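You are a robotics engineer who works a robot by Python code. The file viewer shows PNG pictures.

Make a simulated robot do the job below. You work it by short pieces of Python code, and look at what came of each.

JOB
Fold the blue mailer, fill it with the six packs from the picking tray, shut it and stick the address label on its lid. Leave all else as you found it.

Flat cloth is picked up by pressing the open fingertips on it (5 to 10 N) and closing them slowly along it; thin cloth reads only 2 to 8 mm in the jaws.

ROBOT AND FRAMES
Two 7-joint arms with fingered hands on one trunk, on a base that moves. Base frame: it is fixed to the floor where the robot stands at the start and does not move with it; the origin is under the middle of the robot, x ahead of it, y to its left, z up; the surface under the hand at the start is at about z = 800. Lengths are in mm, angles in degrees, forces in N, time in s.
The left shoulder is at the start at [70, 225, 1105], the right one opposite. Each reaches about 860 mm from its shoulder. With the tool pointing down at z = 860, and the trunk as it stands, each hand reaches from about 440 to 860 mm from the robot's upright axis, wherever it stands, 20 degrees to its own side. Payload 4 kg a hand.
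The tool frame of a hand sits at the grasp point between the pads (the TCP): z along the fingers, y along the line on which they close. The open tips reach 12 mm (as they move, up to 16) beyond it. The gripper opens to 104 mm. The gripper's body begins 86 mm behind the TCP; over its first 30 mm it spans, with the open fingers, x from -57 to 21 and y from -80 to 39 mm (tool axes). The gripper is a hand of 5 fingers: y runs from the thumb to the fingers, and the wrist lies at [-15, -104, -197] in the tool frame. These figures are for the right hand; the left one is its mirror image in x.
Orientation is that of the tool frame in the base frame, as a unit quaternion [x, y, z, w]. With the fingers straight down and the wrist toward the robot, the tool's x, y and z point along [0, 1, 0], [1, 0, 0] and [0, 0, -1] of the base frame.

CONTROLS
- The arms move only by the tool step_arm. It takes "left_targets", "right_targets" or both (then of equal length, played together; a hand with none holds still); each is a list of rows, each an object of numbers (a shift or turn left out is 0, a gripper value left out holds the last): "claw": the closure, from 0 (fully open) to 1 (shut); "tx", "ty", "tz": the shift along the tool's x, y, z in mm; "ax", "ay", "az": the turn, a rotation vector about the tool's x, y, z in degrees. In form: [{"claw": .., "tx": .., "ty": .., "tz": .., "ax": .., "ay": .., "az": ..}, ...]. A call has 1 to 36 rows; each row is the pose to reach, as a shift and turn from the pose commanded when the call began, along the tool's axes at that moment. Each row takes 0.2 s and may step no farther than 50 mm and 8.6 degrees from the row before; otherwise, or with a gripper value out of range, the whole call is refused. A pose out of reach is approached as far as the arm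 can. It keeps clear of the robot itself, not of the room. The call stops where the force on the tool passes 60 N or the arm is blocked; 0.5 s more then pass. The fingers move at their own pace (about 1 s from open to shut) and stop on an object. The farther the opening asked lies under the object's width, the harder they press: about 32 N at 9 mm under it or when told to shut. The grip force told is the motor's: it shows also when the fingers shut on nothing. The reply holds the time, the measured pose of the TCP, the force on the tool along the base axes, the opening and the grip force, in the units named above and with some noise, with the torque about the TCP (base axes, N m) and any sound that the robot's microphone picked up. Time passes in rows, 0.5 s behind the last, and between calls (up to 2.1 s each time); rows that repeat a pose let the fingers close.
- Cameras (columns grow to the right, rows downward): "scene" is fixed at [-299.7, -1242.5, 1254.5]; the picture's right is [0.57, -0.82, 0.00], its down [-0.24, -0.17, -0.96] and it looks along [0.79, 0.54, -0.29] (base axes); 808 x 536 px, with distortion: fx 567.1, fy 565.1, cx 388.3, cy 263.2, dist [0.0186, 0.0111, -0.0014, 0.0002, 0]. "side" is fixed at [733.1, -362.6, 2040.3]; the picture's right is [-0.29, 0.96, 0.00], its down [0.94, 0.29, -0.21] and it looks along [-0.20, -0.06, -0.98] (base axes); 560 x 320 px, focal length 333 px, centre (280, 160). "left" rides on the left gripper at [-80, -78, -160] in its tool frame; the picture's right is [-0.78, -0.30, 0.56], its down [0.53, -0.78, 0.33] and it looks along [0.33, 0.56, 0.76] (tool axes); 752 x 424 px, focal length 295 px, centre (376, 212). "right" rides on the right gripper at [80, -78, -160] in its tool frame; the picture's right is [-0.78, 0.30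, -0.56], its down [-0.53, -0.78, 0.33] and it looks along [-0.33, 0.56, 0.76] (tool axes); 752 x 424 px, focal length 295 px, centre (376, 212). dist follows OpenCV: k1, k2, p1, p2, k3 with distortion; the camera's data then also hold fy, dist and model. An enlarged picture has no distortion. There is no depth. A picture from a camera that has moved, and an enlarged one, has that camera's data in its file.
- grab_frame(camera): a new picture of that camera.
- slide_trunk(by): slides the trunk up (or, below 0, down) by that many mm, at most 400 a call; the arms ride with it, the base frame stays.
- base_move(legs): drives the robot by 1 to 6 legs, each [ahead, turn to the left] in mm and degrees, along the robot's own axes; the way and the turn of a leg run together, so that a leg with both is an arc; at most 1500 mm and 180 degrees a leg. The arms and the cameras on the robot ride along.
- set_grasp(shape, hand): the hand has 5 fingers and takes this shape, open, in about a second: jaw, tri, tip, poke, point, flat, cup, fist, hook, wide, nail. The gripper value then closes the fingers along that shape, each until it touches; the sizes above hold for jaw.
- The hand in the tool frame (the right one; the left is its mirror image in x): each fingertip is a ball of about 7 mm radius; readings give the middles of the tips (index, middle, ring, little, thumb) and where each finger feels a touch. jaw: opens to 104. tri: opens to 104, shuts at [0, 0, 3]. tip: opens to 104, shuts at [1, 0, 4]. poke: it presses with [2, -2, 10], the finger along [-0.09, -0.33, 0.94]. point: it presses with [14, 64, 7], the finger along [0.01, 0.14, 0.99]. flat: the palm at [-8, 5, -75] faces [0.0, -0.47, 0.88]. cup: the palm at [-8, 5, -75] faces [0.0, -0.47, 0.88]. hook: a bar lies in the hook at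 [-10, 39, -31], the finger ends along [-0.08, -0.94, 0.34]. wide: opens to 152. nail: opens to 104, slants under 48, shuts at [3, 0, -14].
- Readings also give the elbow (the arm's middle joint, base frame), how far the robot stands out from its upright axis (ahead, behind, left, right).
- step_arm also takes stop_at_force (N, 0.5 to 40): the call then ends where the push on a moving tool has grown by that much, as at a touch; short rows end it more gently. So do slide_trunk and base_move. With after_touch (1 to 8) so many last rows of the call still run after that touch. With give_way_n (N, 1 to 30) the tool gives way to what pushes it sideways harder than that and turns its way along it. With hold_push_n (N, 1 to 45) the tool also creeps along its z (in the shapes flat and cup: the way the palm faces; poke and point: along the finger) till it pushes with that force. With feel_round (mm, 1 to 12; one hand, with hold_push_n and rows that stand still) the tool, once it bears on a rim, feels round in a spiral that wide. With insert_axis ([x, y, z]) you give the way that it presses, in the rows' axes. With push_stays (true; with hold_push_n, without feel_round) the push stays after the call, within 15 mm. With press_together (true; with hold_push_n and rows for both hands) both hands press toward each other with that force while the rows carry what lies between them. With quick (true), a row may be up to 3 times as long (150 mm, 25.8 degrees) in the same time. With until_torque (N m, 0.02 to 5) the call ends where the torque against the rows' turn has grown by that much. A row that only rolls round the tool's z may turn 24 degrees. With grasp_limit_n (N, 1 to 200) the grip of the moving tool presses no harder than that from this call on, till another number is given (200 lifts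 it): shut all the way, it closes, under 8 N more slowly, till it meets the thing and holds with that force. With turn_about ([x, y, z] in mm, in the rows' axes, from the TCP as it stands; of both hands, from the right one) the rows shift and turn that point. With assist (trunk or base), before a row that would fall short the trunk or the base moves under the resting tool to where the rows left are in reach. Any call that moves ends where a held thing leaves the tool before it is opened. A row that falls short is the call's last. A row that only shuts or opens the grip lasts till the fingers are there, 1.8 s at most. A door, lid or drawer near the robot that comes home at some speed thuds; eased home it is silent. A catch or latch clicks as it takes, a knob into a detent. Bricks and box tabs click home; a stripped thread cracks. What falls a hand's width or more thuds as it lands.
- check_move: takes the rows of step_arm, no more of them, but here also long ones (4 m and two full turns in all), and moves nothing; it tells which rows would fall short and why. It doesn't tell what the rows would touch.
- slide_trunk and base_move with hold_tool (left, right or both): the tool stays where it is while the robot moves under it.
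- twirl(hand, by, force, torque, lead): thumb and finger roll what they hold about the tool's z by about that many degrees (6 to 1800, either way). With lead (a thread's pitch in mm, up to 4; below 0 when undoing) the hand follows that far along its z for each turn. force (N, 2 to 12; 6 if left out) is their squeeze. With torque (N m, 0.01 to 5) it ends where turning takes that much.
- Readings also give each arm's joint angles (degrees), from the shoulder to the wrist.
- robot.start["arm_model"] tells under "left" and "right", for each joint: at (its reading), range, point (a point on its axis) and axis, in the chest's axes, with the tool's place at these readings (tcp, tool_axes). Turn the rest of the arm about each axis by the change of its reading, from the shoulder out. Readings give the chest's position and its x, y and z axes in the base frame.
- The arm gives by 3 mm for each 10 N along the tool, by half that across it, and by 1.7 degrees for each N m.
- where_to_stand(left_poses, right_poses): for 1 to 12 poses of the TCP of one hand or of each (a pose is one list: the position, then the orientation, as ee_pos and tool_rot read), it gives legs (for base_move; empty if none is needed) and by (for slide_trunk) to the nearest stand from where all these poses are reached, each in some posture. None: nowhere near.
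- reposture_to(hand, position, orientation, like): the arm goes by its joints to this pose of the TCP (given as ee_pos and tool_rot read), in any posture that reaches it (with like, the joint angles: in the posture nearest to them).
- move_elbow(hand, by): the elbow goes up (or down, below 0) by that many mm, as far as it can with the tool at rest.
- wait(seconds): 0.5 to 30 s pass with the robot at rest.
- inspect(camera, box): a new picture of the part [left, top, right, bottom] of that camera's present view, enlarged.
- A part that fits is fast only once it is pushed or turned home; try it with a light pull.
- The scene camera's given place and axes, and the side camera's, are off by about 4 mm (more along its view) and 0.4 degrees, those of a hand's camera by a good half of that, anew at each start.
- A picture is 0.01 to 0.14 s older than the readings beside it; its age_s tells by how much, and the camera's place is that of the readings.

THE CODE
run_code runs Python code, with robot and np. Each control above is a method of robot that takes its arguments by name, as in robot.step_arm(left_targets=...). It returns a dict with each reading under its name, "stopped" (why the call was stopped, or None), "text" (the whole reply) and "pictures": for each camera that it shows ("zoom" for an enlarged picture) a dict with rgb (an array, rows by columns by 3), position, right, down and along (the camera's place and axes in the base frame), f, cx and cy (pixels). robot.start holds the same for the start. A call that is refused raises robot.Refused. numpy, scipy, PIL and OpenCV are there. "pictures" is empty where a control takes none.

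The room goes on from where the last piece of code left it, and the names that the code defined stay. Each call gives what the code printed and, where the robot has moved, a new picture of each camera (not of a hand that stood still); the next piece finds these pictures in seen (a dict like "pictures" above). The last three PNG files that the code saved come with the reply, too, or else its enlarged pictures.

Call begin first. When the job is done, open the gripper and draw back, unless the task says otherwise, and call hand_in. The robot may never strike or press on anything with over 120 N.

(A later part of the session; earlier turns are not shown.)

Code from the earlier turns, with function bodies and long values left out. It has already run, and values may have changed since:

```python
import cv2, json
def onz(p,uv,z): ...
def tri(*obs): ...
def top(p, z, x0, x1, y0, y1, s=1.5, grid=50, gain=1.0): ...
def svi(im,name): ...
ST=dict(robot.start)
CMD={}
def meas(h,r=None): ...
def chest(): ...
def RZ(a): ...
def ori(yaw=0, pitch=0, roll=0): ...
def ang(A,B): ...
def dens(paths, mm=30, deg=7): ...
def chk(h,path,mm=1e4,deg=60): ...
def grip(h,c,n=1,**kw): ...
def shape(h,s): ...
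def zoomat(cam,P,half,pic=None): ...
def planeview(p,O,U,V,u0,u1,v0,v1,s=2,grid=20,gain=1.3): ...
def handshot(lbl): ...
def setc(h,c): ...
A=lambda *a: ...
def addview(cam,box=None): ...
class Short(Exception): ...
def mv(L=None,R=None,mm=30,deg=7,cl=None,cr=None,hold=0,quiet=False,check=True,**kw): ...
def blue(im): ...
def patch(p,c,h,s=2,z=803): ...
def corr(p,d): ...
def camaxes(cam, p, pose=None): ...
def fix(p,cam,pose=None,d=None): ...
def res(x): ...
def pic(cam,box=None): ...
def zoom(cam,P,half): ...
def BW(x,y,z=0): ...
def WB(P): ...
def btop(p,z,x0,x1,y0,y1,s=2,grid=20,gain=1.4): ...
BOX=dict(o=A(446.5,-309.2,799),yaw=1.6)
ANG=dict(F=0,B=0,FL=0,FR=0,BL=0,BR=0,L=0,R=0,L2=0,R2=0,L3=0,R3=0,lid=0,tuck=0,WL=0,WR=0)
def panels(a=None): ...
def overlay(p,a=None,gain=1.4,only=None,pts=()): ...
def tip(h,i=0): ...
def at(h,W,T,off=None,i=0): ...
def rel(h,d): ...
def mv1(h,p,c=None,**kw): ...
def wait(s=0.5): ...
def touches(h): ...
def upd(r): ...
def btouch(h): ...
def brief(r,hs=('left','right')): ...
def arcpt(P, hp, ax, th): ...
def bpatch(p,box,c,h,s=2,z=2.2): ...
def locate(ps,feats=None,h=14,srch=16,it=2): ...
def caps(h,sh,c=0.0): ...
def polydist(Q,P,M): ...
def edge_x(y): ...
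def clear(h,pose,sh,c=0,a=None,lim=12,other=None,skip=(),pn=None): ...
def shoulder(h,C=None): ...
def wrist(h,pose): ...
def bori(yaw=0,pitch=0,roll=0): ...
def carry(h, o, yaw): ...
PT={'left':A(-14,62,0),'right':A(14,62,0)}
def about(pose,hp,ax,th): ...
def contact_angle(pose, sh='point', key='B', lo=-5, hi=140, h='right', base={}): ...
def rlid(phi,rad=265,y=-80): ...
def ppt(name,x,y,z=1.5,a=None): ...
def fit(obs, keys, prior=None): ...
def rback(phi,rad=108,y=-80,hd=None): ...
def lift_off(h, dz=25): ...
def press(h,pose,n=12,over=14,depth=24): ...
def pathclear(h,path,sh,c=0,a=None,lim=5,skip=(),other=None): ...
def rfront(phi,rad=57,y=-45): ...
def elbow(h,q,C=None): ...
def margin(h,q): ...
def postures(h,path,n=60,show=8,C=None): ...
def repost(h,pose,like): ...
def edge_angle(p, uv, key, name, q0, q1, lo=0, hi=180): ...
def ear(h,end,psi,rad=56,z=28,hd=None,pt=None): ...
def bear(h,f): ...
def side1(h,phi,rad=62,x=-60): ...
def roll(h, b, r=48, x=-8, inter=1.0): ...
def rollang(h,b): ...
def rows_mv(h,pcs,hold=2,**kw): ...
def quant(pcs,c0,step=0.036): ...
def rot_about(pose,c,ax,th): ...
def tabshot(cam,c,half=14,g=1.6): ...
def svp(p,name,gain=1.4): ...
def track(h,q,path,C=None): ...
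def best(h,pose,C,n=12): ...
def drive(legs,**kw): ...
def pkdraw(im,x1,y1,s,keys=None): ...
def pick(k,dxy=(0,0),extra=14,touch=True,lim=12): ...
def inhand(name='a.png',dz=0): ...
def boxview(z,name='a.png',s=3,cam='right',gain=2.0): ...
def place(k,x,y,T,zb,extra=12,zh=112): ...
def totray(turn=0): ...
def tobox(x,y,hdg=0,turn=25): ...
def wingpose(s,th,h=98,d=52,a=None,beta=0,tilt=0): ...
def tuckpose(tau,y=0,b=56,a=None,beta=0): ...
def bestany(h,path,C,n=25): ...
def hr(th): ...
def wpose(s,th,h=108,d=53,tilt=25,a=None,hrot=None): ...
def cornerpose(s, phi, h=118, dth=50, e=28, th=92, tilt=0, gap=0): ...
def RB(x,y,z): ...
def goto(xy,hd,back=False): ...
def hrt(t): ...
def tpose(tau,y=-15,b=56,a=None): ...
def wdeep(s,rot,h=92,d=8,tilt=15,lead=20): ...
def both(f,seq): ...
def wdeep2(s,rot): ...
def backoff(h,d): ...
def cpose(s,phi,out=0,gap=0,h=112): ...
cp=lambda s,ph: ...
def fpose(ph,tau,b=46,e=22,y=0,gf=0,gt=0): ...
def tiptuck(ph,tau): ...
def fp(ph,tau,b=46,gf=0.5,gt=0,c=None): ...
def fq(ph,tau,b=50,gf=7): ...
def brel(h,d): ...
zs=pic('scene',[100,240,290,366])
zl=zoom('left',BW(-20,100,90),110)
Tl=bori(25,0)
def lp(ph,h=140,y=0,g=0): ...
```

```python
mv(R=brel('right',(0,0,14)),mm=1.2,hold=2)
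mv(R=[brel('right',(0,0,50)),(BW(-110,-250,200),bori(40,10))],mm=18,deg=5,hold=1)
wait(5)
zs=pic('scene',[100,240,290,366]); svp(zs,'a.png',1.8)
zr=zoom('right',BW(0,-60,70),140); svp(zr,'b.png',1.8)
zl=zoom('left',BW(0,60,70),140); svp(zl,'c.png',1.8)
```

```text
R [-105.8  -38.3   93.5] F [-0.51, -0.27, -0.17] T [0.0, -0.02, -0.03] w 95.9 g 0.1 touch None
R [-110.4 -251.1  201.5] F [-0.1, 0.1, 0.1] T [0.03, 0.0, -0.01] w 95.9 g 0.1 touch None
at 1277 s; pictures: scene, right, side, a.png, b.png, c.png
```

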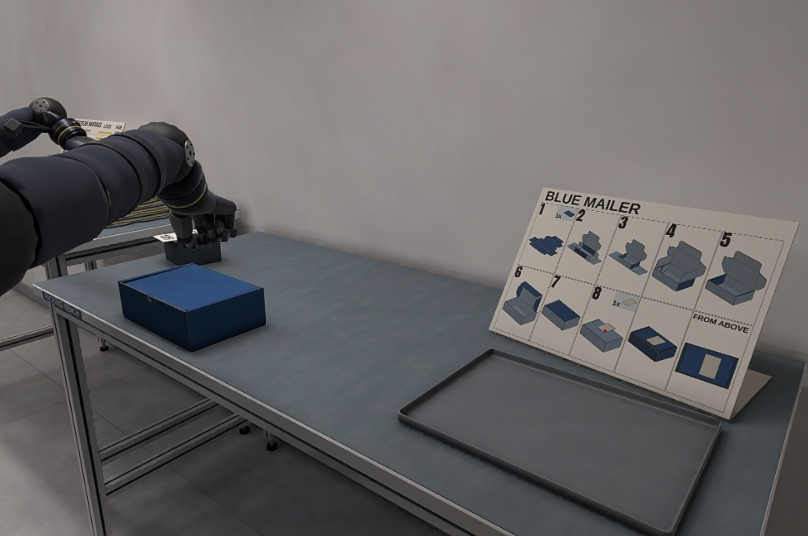

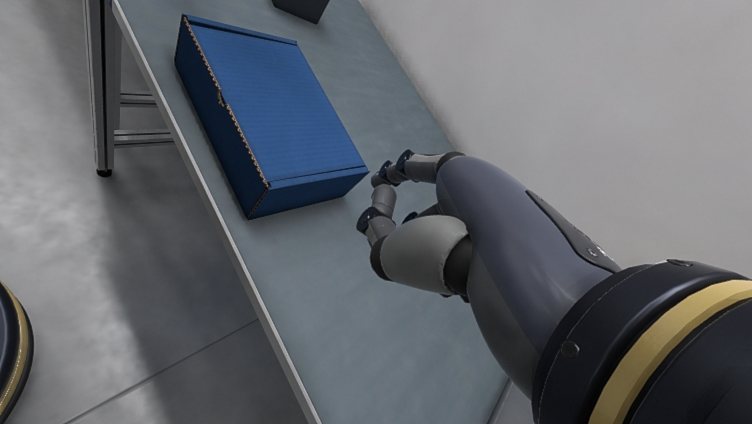

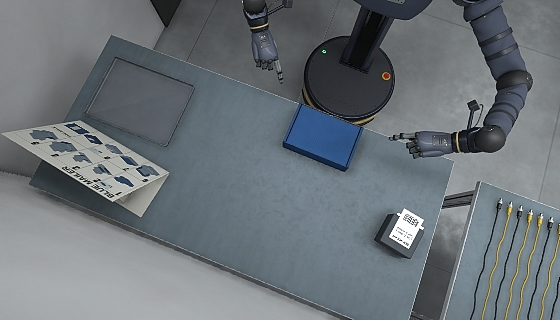

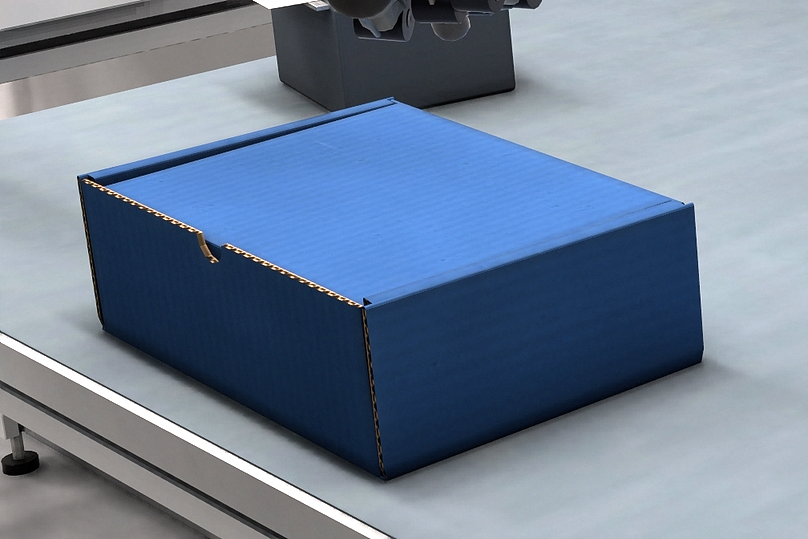

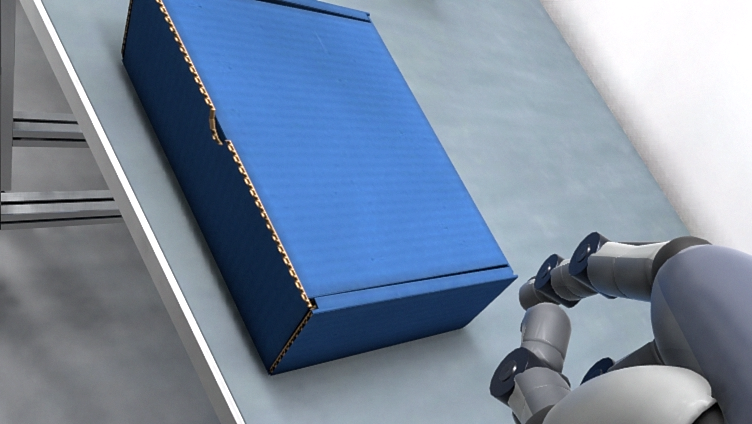

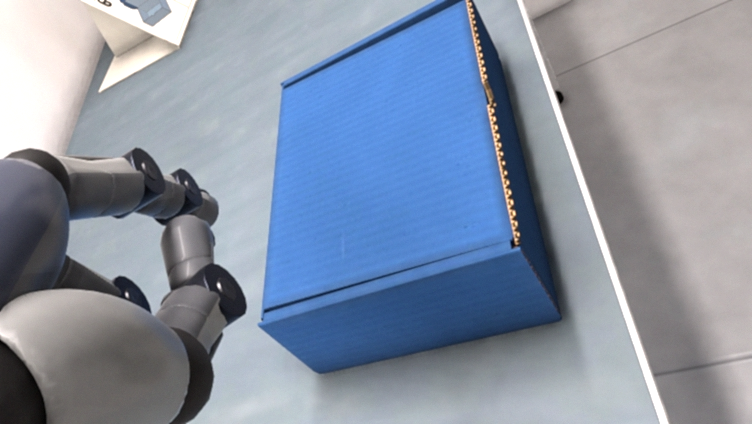

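```python
ANG.update(lid=92,tuck=88,B=89.6)
obs=[(zs,'F',(-159,123,1.5),(85,179)),(zs,'F',(-159,-123,1.5),(362,306)),(zs,'base',(-83,-127,0),(386,479)),(zs,'base',(83,-127,0),(703,361)),(zs,'R',(83,-204,0),(694,205)),
(zr,'F',(-159,-123,1.5),(310,305)),(zr,'base',(-83,-127,0),(271,374)),(zr,'R',(83,-204,0),(516,278)),(zl,'F',(-159,123,1.5),(518,244)),(zl,'L',(83,204,0),(259,325)),(zl,'base',(-83,127,0),(560,320)),(zl,'base',(83,127,0),(319,374))]
fit(obs,['x','y','yaw'])
zc=pic('scene',[660,325,760,400]); svp(zc,'a.png',1.5)
zc2=pic('scene',[575,290,690,370]); svp(zc2,'b.png',1.5)
zd=pic('side',[360,195,445,270]); svp(zd,'c.png',1.0)
```

```text
{'x': 359.1, 'y': -310.3, 'yaw': -6.0} res mm [2.3 1.7 1.1 0.8 2.7 0.6 2.8 3.5 1.3 2.1 2.3 0.1]
at 1277 s; pictures: a.png, b.png, c.png
```

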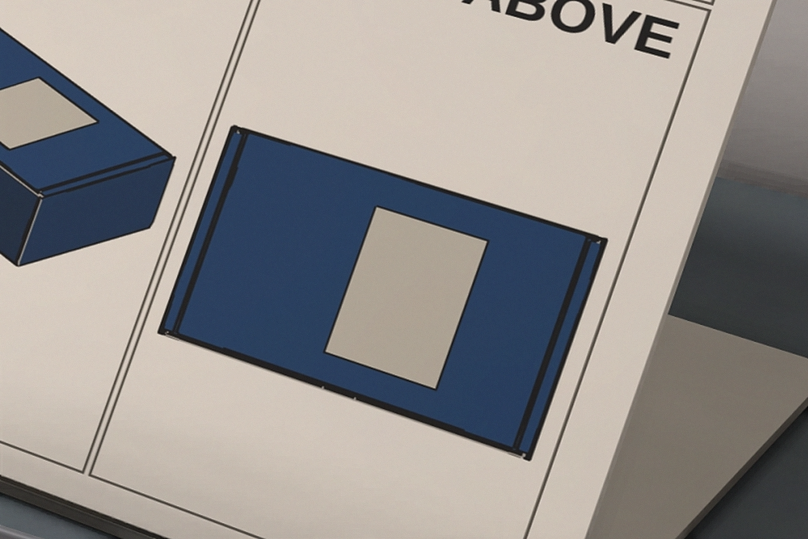

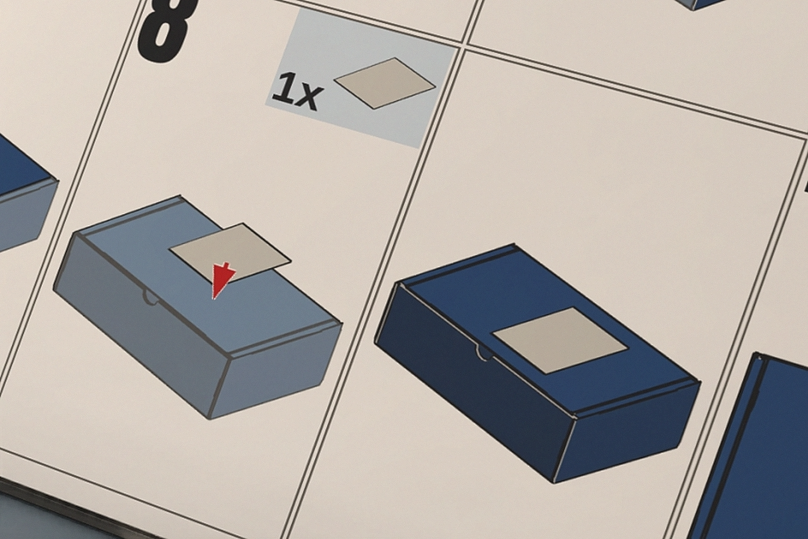

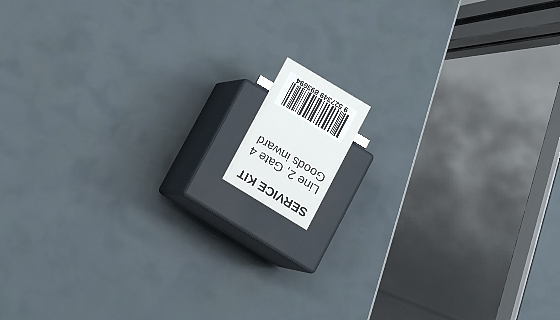

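```python
H=cv2.getPerspectiveTransform(np.float32([(234,126),(606,239),(530,460),(159,332)]),np.float32([(83,127),(83,-127),(-83,-127),(-83,127)]))
LB=cv2.perspectiveTransform(np.float32([[(376,207),(489,241),(436,389),(325,352),(323,388),(355,399)]]),H)[0]; print(LB.round(1),LB[:4].mean(0))
shape('left','tri'); setc('left',0.3)
pose=(A(440,190,960),ori(-45,15))
print(track('left',np.array(ST['left_joint angles']),[CMD['left'],pose]))
mv(L=pose,mm=25,hold=3)
zl=zoom('left',A(580,40,865),90); svp(zl,'a.png',1.3)
zs=pic('scene',[145,222,235,272]); svp(zs,'b.png',1.5)
```

```text
[[ 56.   17.8]
 [ 56.8 -58.5]
 [-56.9 -57.7]
 [-57.3  17.4]
 [-82.6  10.8]
 [-82.6 -11.1]] [ -0.32892132 -20.24748   ]
(36.50482205825506, array([ 50.10028524,  60.82615501, -28.74247919,  59.16103011,
       103.15063028, -69.21104212, -56.68700795]))
L [ 29.9 504.6 158.8] F [0.16, 0.42, 0.23] T [-0.03, 0.0, -0.01] w 72.2 g 0.0 touch None
at 1282 s; pictures: scene, left, side, a.png, b.png
```

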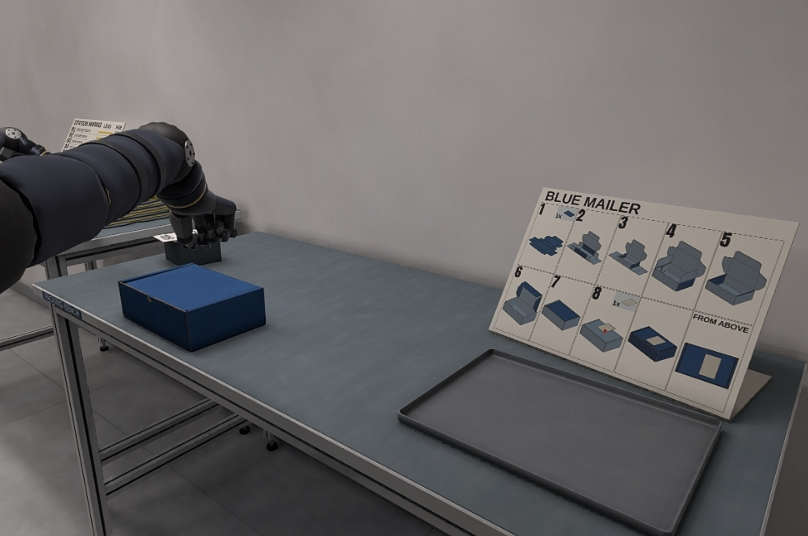

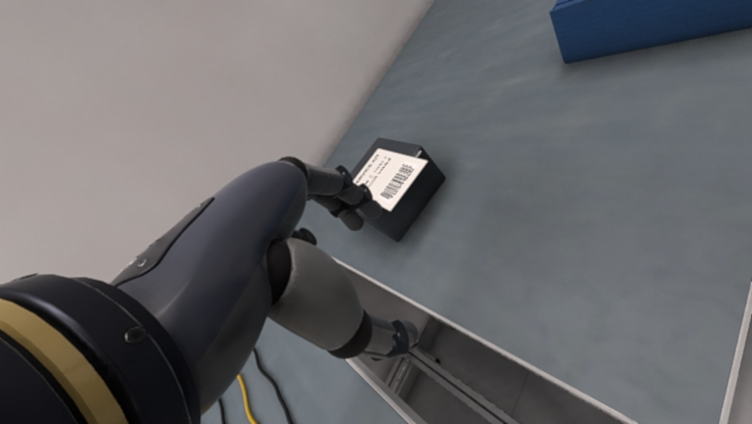

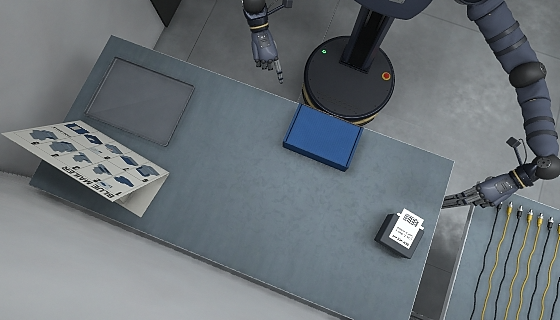

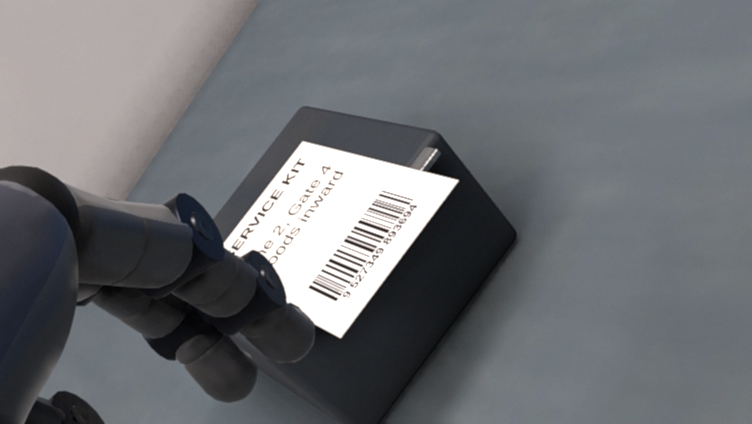

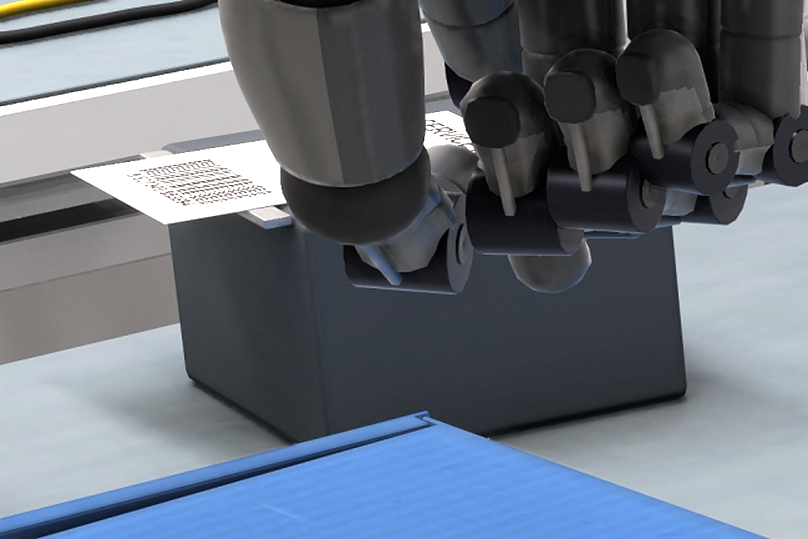

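```python
c_nr=tri((zd,(286,58)),(zl,(459,181)),(zs,(164,223))); c_nl=tri((zd,(370,102)),(zl,(341,338)),(zs,(71,172))); c_fr=tri((zd,(222,181)),(zl,(302,141)))
print(c_nr,c_nl,c_fr, onz(zd,(306,230),c_fr[0][2]).round(1))
print('plate',tri((zd,(259,75)),(zl,(440,154)),(zs,(268,227))),'top corner',tri((zd,(247,80)),(zl,(438,134))),'foot',tri((zl,(517,238)),(zs,(300,447))), onz(zs,(188,378),800.4).round(1),onz(zs,(687,397),800.4).round(1),onz(zl,(517,238),800.4).round(1))
svi(top(zl,c_nr[0][2],500,680,-40,120,4,10,1.2),'a.png'); svi(top(zd,c_nr[0][2],500,680,-40,120,4,10,1.0),'b.png')
```

```text
(array([535.3,  31.6, 873.9]), [0.4, 0.5, 0.4]) (array([552.6, 104.6, 874.7]), [1.9, 1.3, 1.6]) (array([646.4,   2.7, 874.5]), [0.7, 0.7]) [664.6  76.2 874.5]
plate (array([555.6,  14.1, 871. ]), [0.5, 0.4, 0.7]) top corner (array([561.5,   4.9, 872. ]), [0.9, 0.9]) foot (array([555.7,   9.8, 806.3]), [0.1, 0.1]) [590.5 114.1 800.4] [663.9 -27.  800.4] [561.1   5.4 800.4]
at 1282 s; pictures: a.png, b.png
```

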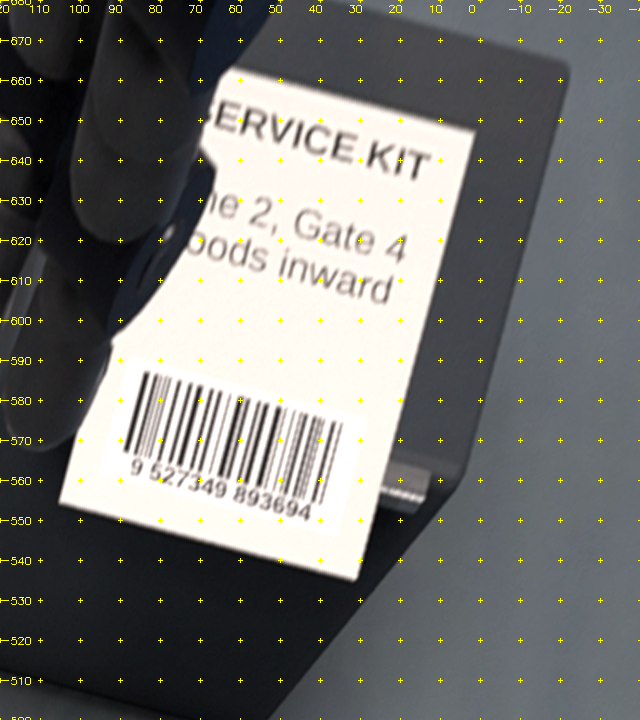

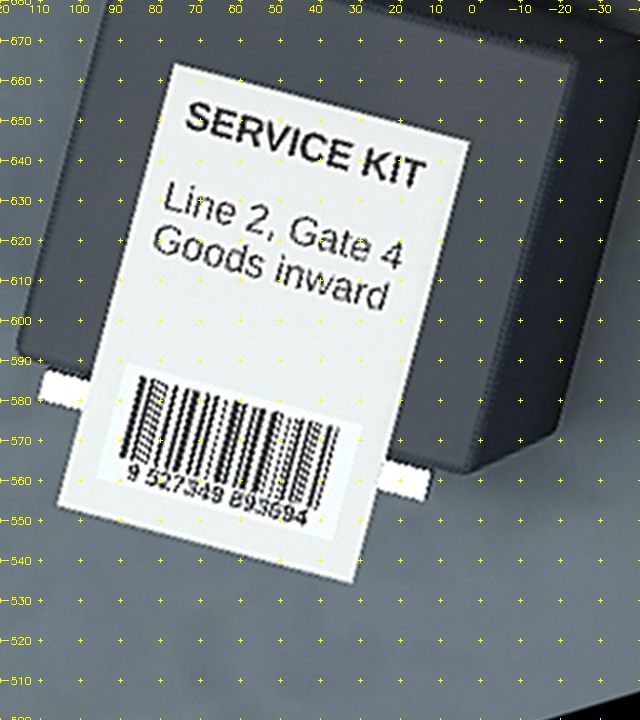

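```python
LH=-14.5; U=RZ(LH)[:,0]; LN=A(544.4,68.1,874.3)
def lab(p=62,s=14,back=0,dz=0):
    T=ori(LH,p); return (LN+U*(s-back)+A(0,0,dz)-T@A(0,0,3.5),T)
def onlid(p=62,dz=16,s=14):
    T=bori(0,p); return (BW(-57.3+s,-20.2,77+dz)-T@A(0,0,3.5),T)
print(ST['chest position'],ST['left_joint angles'])
c,Ac=chest()
for dz in (0,-70,-140):
    C=(c+A(0,0,dz),Ac)
    path=[lab(back=60),lab(),lab(back=110,dz=10),(BW(-45,150,170),bori(0,62)),onlid(dz=80),onlid()]
    m,q,q2=bestany('left',path,C,16); print(dz,round(m),None if q is None else (q.round(),elbow('left',q,C).round(),q2.round(),elbow('left',q2,C).round()))
    m,q,q2=bestany('left',path[:2],C,10); print('   grasp',round(m),None if q is None else (q2.round(),elbow('left',q2,C).round()))
    m,q,q2=bestany('left',path[-2:],C,10); print('   place',round(m),None if q is None else (q2.round(),elbow('left',q2,C).round()))
print(wrist('left',lab()).round(),clear('left',lab(),'tri',0.8,lim=30),clear('left',onlid(),'tri',1,lim=12))
```

```text
[-227.7, -230.1, 1171.9] [50.2, 59.8, -27.7, 58.1, 102.5, -70.1, -57.3]
0 19 (array([ 14.,  22.,  10.,  73., -54.,  23.,  75.]), array([-22., 101., 882.]), array([  6.,  -0., -48.,  99., -86., -48.,  81.]), array([-86., -36., 845.]))
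   grasp 56 (array([ 29.,  35., -24.,  58.,  15.,  21.,  27.]), array([ 39., 150., 942.]))
   place 29 (array([ 38.,  14., -85.,  99., -60., -84.,  92.]), array([ 75.,  22., 917.]))
-70 11 (array([ 15.,  40.,  -7.,  84., -17.,   7.,  58.]), array([-24., 185., 862.]), array([  3.,  -8., -42., 108., -78., -43.,  61.]), array([-104.,  -75.,  778.]))
   grasp 60 (array([ 30.,  42., -25.,  70.,  27.,  10.,  21.]), array([ 36., 180., 893.]))
   place 23 (array([ 46.,  15., -85., 108., -52., -89.,  84.]), array([108.,  22., 877.]))
-140 6 (array([ 19.,  50., -12.,  92.,  -3.,  -2.,  54.]), array([-15., 222., 833.]), array([ 19.,  -1., -51., 115., -62., -62.,  53.]), array([-14., -50., 725.]))
   grasp 52 (array([ 33.,  45., -22.,  78., -12.,   1.,  62.]), array([ 40., 195., 842.]))
   place 22 (array([ 49.,  13., -78., 115., -46., -90.,  73.]), array([120.,  12., 820.]))
[343. 136. 877.] {'wrist/table': 26} {'thumb/F': 1, 'thumb/lid': 3, 'thumb/tuck': 5}
at 1282 s; pictures: none, as the robot has not moved
```

```python
path=[(A(440,120,950),ori(-25,40)),lab(58,back=70,dz=25),lab(58,back=50)]
print(track('left',np.array(ST['left_joint angles']),[CMD['left']]+path+[lab(58)]))
mv(L=path,mm=15,deg=4,cl=0.75,hold=3)
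print(ST['left_joint angles'],ST['left_elbow'],ST['left_fingertips'],[tip('left',i).round(1) for i in (0,1,4)])
V=RZ(LH)[:,1]
LC=[LN+V*38,LN-V*38,LN-V*38+U*114.7,LN+V*38+U*114.7]
zl=zoom('left',LN+U*20,80); svi(overlay(zl,gain=1.1,only=('none',),pts=LC),'a.png')
chk('left',[lab(58),lab(58,back=110,dz=5)])
```

```text
(41.75913682209637, array([ 26.90909788,  18.75913682,   9.99151293,  61.19893158,
       110.1210889 , -25.23498877, -96.87895381]))
L [108.6 402.4  73.8] F [-0.32, 0.21, -0.12] T [-0.01, -0.01, -0.01] w 27.0 g 0.2 touch None
  off left [ 2.4  0.7 -1.8] 0.1
[16.9, 22.8, 8.9, 73.5, 110.4, -21.8, -89.8] [-10.0, 100.2, 886.8] [[-8.6, 20.0, 4.4], [8.8, 20.7, 3.4], [24.4, -7.4, -55.4], [37.6, -8.1, -61.3], [0.4, -20.8, 3.0]] [array([520.8,  66.7, 889. ]), array([524.7,  83.7, 890.1]), array([501. ,  81.1, 855.2])]
every row is in reach
left fingertips at the last pose, as now bent (base frame): [[463.0, 80.0, 895.0], [467.0, 98.0, 895.0], [409.0, 129.0, 904.0], [406.0, 143.0, 906.0], [443.0, 95.0, 861.0]]
at 1286 s; pictures: scene, left, side, a.png
```

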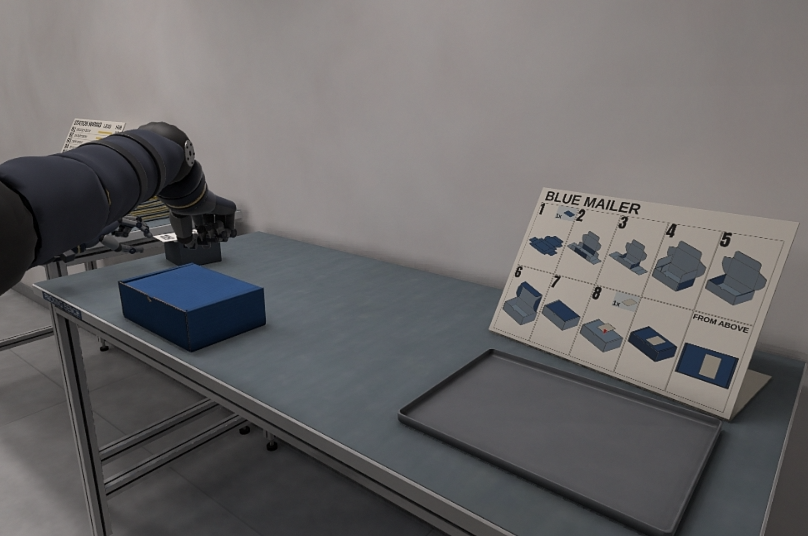

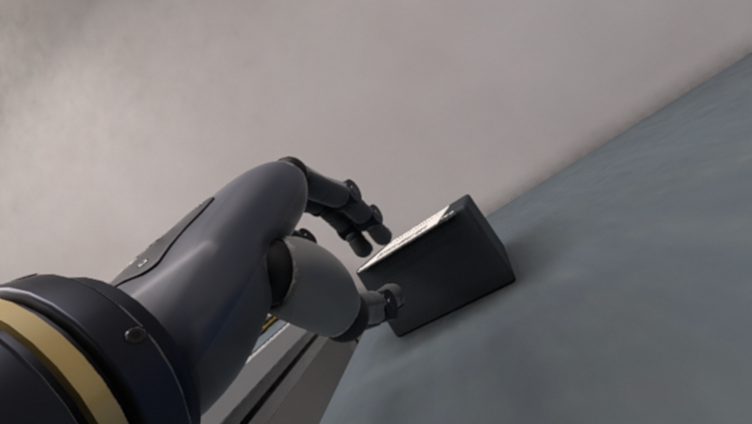

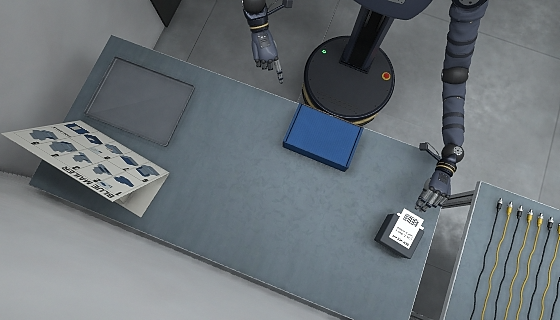

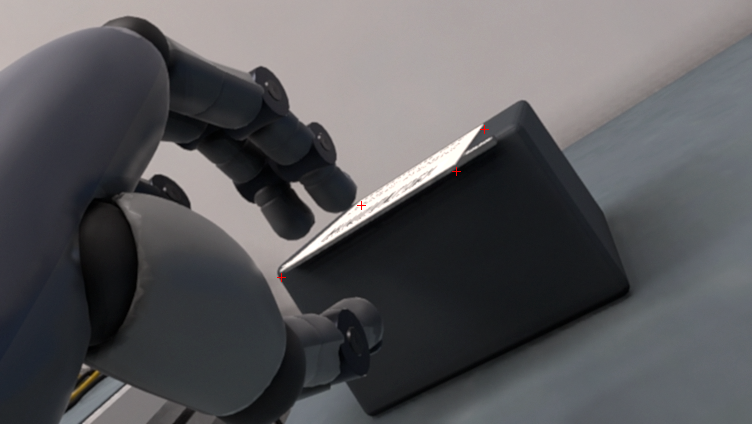

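```python
mv(R=(BW(-60,-480,330),bori(30,10)),mm=25,quiet=True)
LN=LN+A(0,0,0.7)
r=mv(L=lab(58),mm=3,hold=3,stop_at_force=2)
print(ST['left_ee_pos'],lab(58)[0].round(1))
if not r['stopped']:
    r=upd(robot.step_arm(left_targets=[dict(claw=c) for c in (0.8,0.85,0.9,0.95,1,1,1,1)],grasp_limit_n=10)); brief(r,['left']); print(r.get('left_touch'))
svp(pic('scene',[125,210,235,283]),'a.png',1.5)
svp(zoom('left',LN+U*20,70),'b.png',1.2)
```

```text
L [159.1 392.8  75.4] F [-0.04, -0.07, -0.15] T [0.0, 0.01, 0.01] w 27.0 g 0.0 touch None
  off left [ 3.2 -1.5 -0.9] 0.1
[558.3, 63.8, 876.0] [555.1  65.3 876.9]
L [158.8 392.8  75.8] F [0.06, 0.0, 0.32] T [-0.03, -0.14, 0.0] w 8.7 g 9.3 touch [[163.9, 383.2, 75.8], [170.2, 396.4, 76.2], None, None, [148.5, 393.3, 76.7]]
[[-8.7, 3.4, 5.5], [5.2, 6.0, 8.9], None, None, [-1.0, -4.7, -9.2]]
at 1297 s; pictures: scene, right, left, side, a.png, b.png
```

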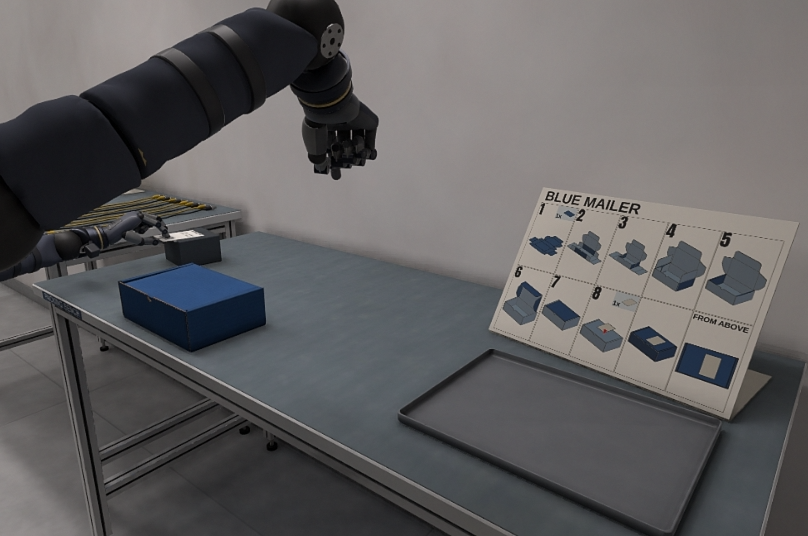

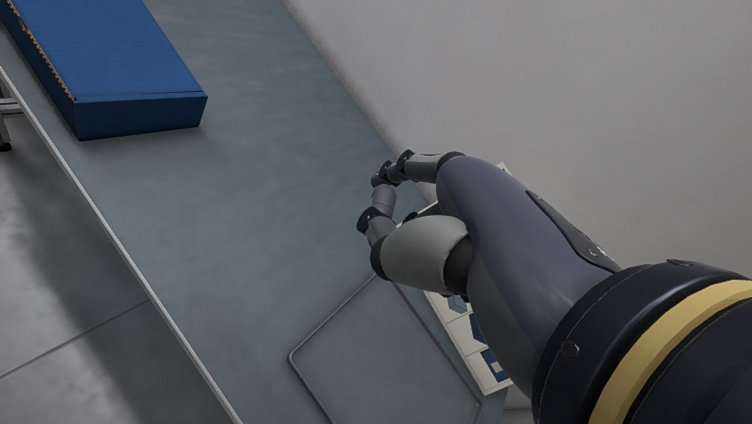

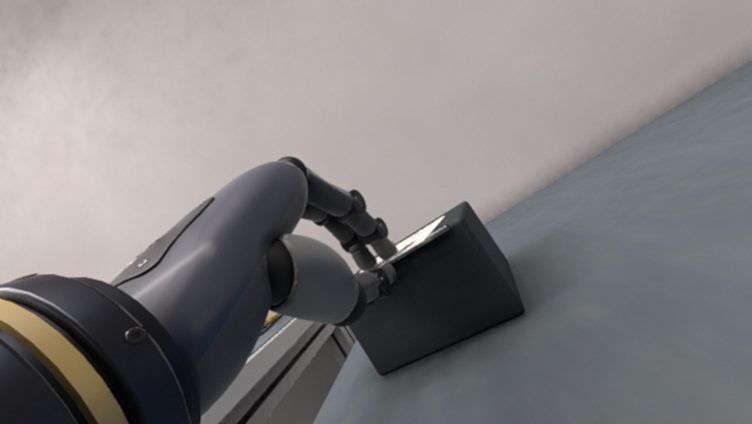

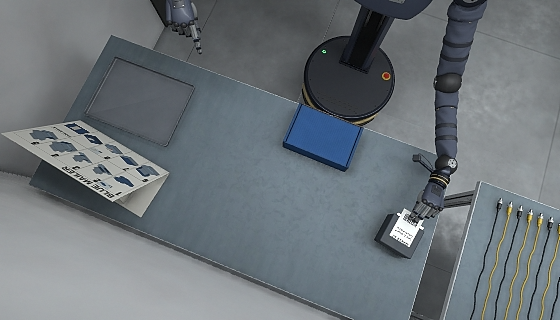

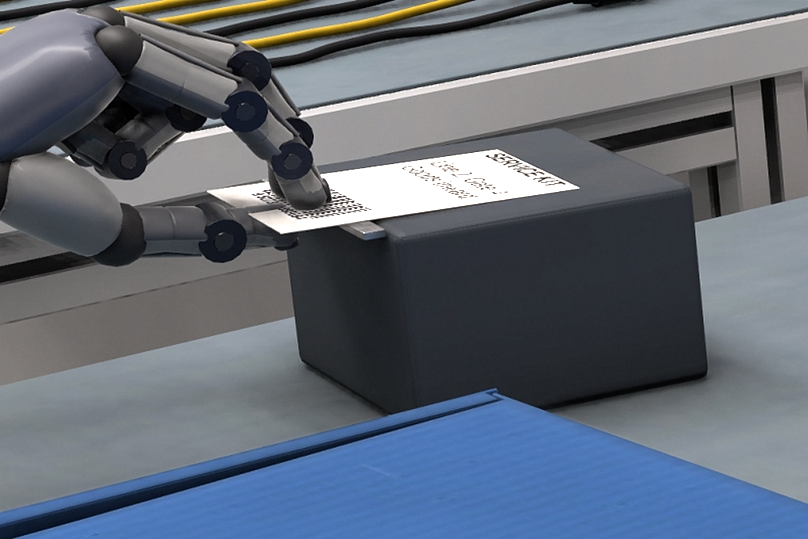

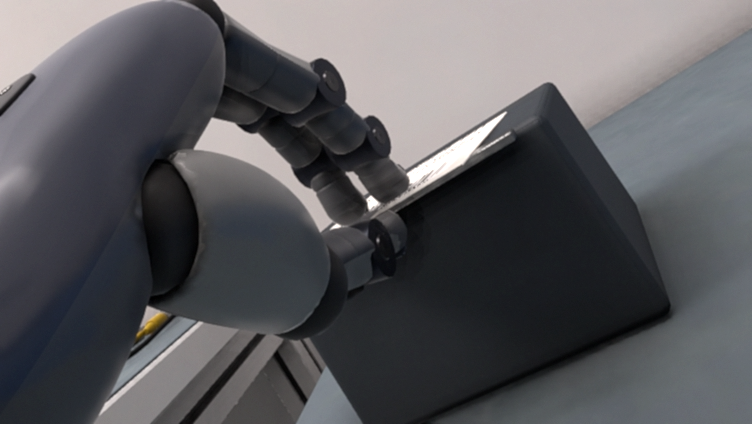

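```python
P,T=CMD['left']
for i in (4,10,20):
    r=mv(L=(P-U*i,T),mm=1.5,hold=2,stop_at_force=7); print(r.get('left_touch'))
    if r['stopped']: break
svp(pic('scene',[115,210,235,290]),'a.png',1.5)
svp(zoom('left',LN+U*10,80),'b.png',1.2)
```

```text
L [157.1 393.6  74.5] F [5.64, -1.62, 0.86] T [-0.03, -0.15, -0.02] w 8.4 g 10.0 touch [[162.6, 384.4, 74.8], [169.9, 396.0, 75.3], None, None, [147.5, 393.9, 74.3]]
  off left [ 5.2 -1.5 -1.8] 0.1
[[-8.3, 3.9, 5.6], [4.2, 7.2, 10.1], None, None, [-1.1, -5.2, -8.0]]
L [152.2 394.4  75.4] F [5.62, -1.84, 1.5] T [-0.05, -0.08, 0.01] w 7.6 g 10.0 touch [[157.3, 386.1, 76.1], [165.2, 396.4, 76.1], None, None, [146.4, 394.5, 75.7]]
  off left [ 6.2 -1.7 -0.9] 0.1
[[-7.5, 3.9, 5.0], [3.9, 7.3, 10.3], None, None, [-0.8, -2.8, -5.0]]
L [138.7 399.4  75.9] F [0.09, 0.69, 3.86] T [0.0, 0.0, -0.02] w 6.0 g 6.9 touch None
  t 1302.3 stopped: stopped in row 9 (left hand): the held thing left the tool; the commanded p | 
  off left [ 3.   2.2 -0.4] 0.3
None
at 1302 s; pictures: scene, left, side, a.png, b.png
```

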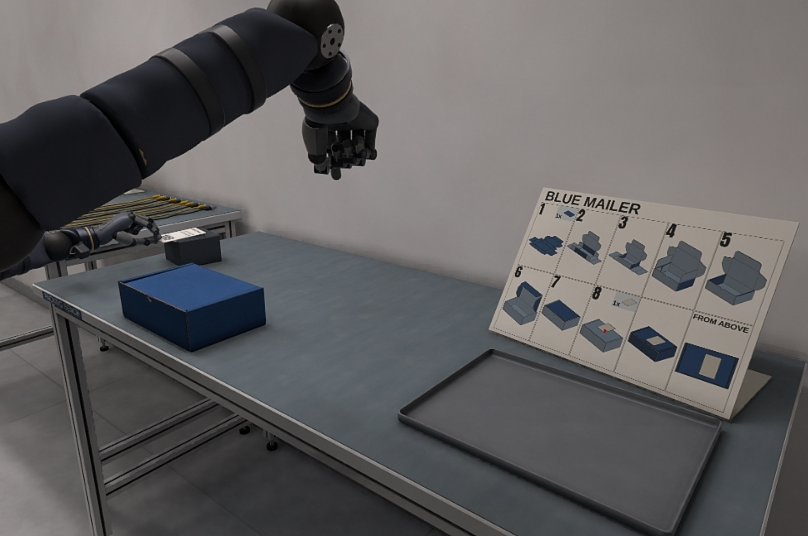

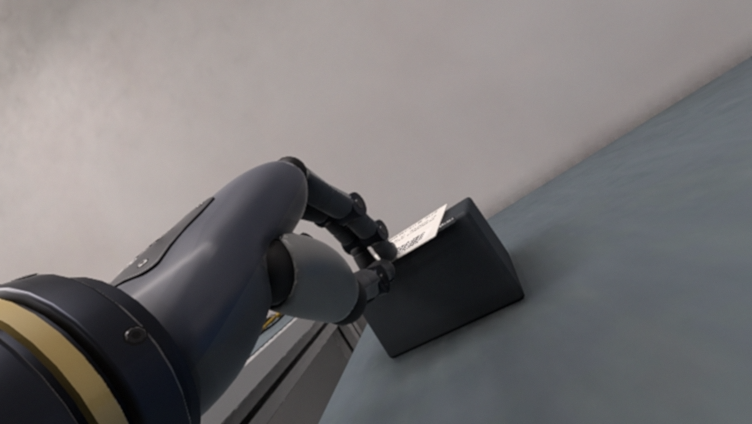

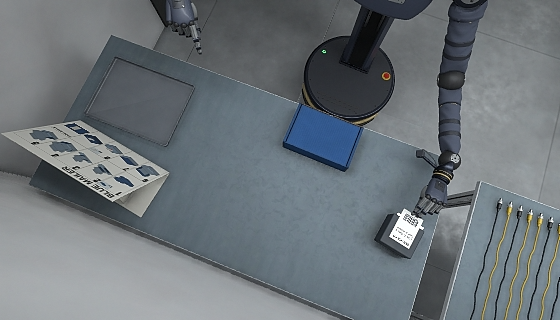

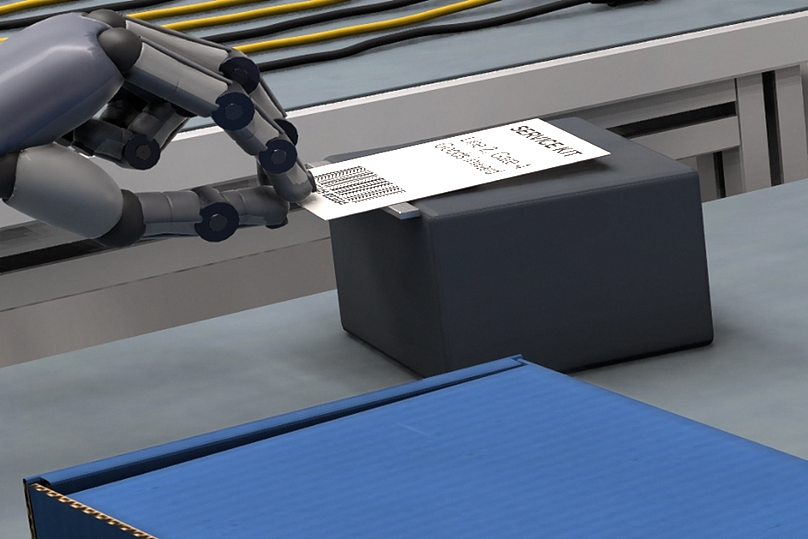

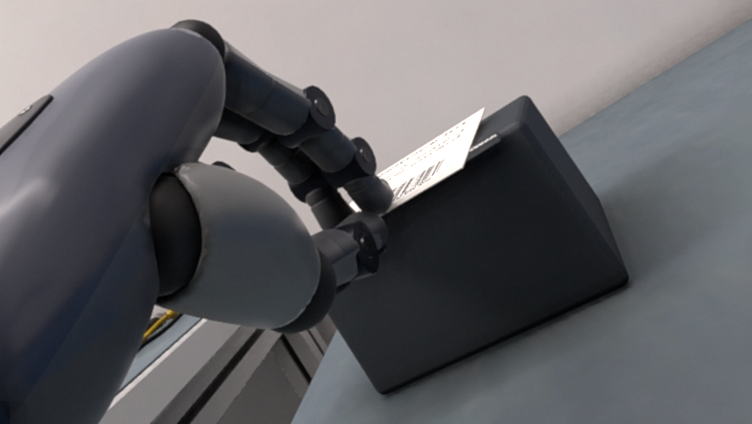

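```python
r=upd(robot.step_arm(left_targets=[dict(claw=c) for c in (0.88,0.82,0.76,0.75,0.75)])); brief(r,['left'])
mv(L=lab(58,back=35),mm=4,hold=2)
zs=pic('scene',[115,210,235,290]); svi(overlay(zs,gain=1.4,only=('none',),pts=LC+[A(561.1,5.4,800.4),A(663.9,-27,800.4)]),'a.png')
zd=pic('side',[360,195,445,270]); svi(top(zd,874.3,500,680,-40,120,4,10,1.0),'b.png')
print(ST['left_joint angles'],ST['left_elbow'],wrist('left',lab(68)))
```

```text
L [139.6 397.9  76.3] F [0.01, 0.0, 0.22] T [0.01, -0.01, 0.02] w 26.9 g 0.1 touch None
L [121.9 397.8  76.3] F [-0.1, 0.14, 0.14] T [0.02, -0.01, 0.05] w 26.7 g 0.0 touch None
[19.5, 20.7, 10.0, 70.7, 109.7, -23.2, -92.1] [2.5, 90.3, 886.4] [344.01262249 135.41720419 853.6815011 ]
at 1306 s; pictures: scene, left, side, a.png, b.png
```

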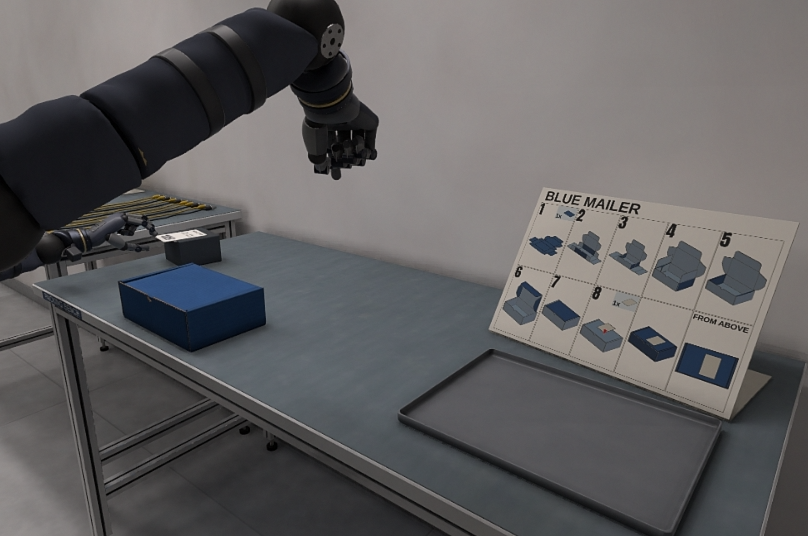

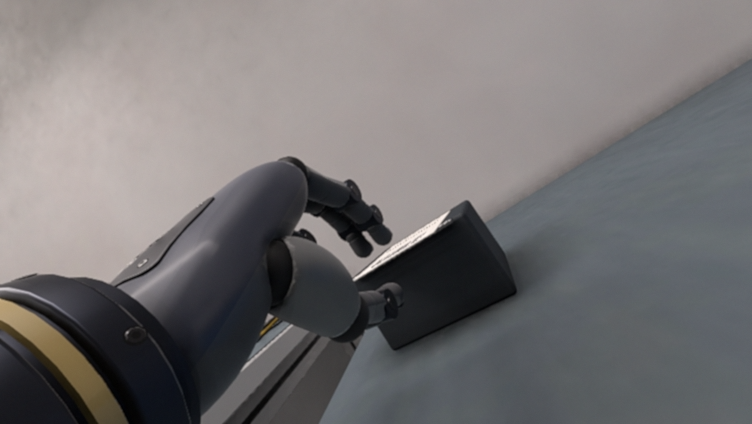

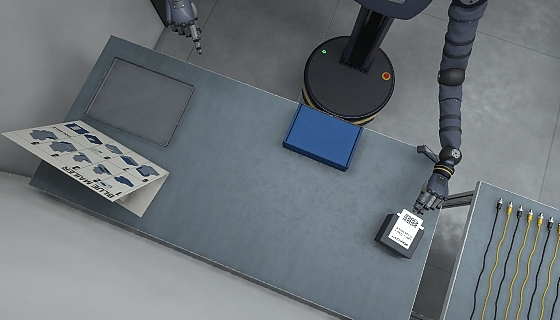

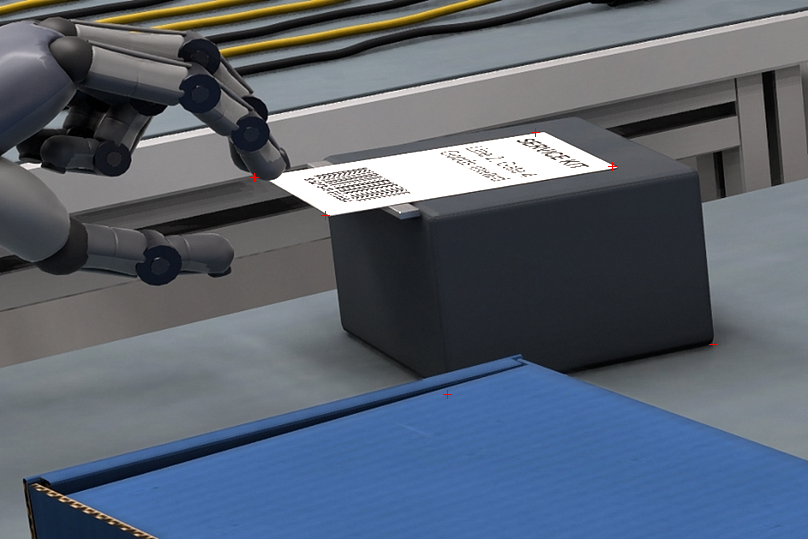

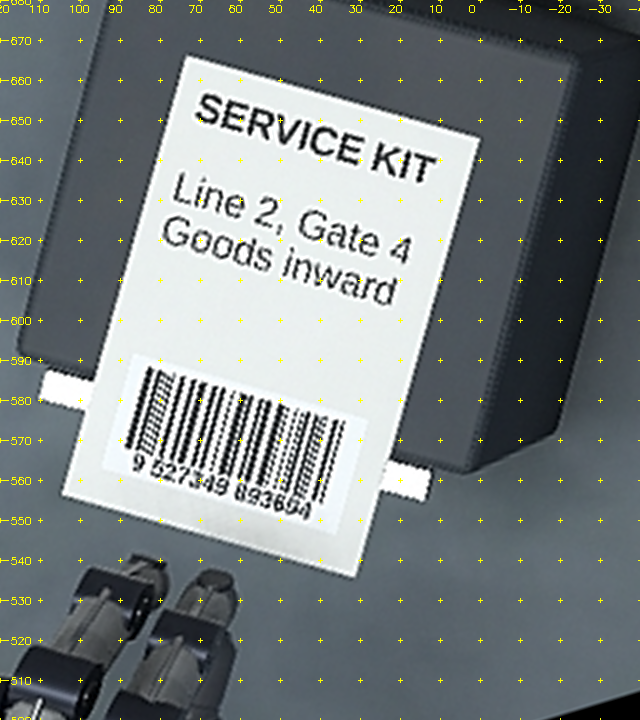

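```python
LH=-15.5; U=RZ(LH)[:,0]; V=RZ(LH)[:,1]; LN=A(546.2,67.7,875)
mv(L=lab(66,back=35),mm=4,deg=2.5,hold=2)
err=meas('left')[0]-CMD['left'][0]; print(err.round(1))
r=mv(L=lab(66,s=11),mm=2.5,hold=3,stop_at_force=2)
print('thumb s',((tip('left',4)-LN)@U).round(1),tip('left',4)[2].round(1),'fingers s',[((tip('left',i)-LN)@U).round(1) for i in (0,1)],ST['left_elbow'])
svp(pic('scene',[135,215,215,268]),'a.png',1.5)
```

```text
L [121.8 398.2  78. ] F [-0.3, 0.04, 0.28] T [-0.01, -0.03, 0.0] w 26.7 g 0.0 touch None
  off left [-1.1 -1.2  2.2] 0.4
[-1.1 -1.2  2.2]
L [154.5 393.5  77.1] F [-0.14, 0.33, -0.04] T [-0.02, -0.01, -0.01] w 26.7 g 0.1 touch None
thumb s 2.1 857.5 fingers s [np.float64(19.7), np.float64(19.8)] [49.6, 42.1, 899.6]
at 1311 s; pictures: scene, left, side, a.png
```

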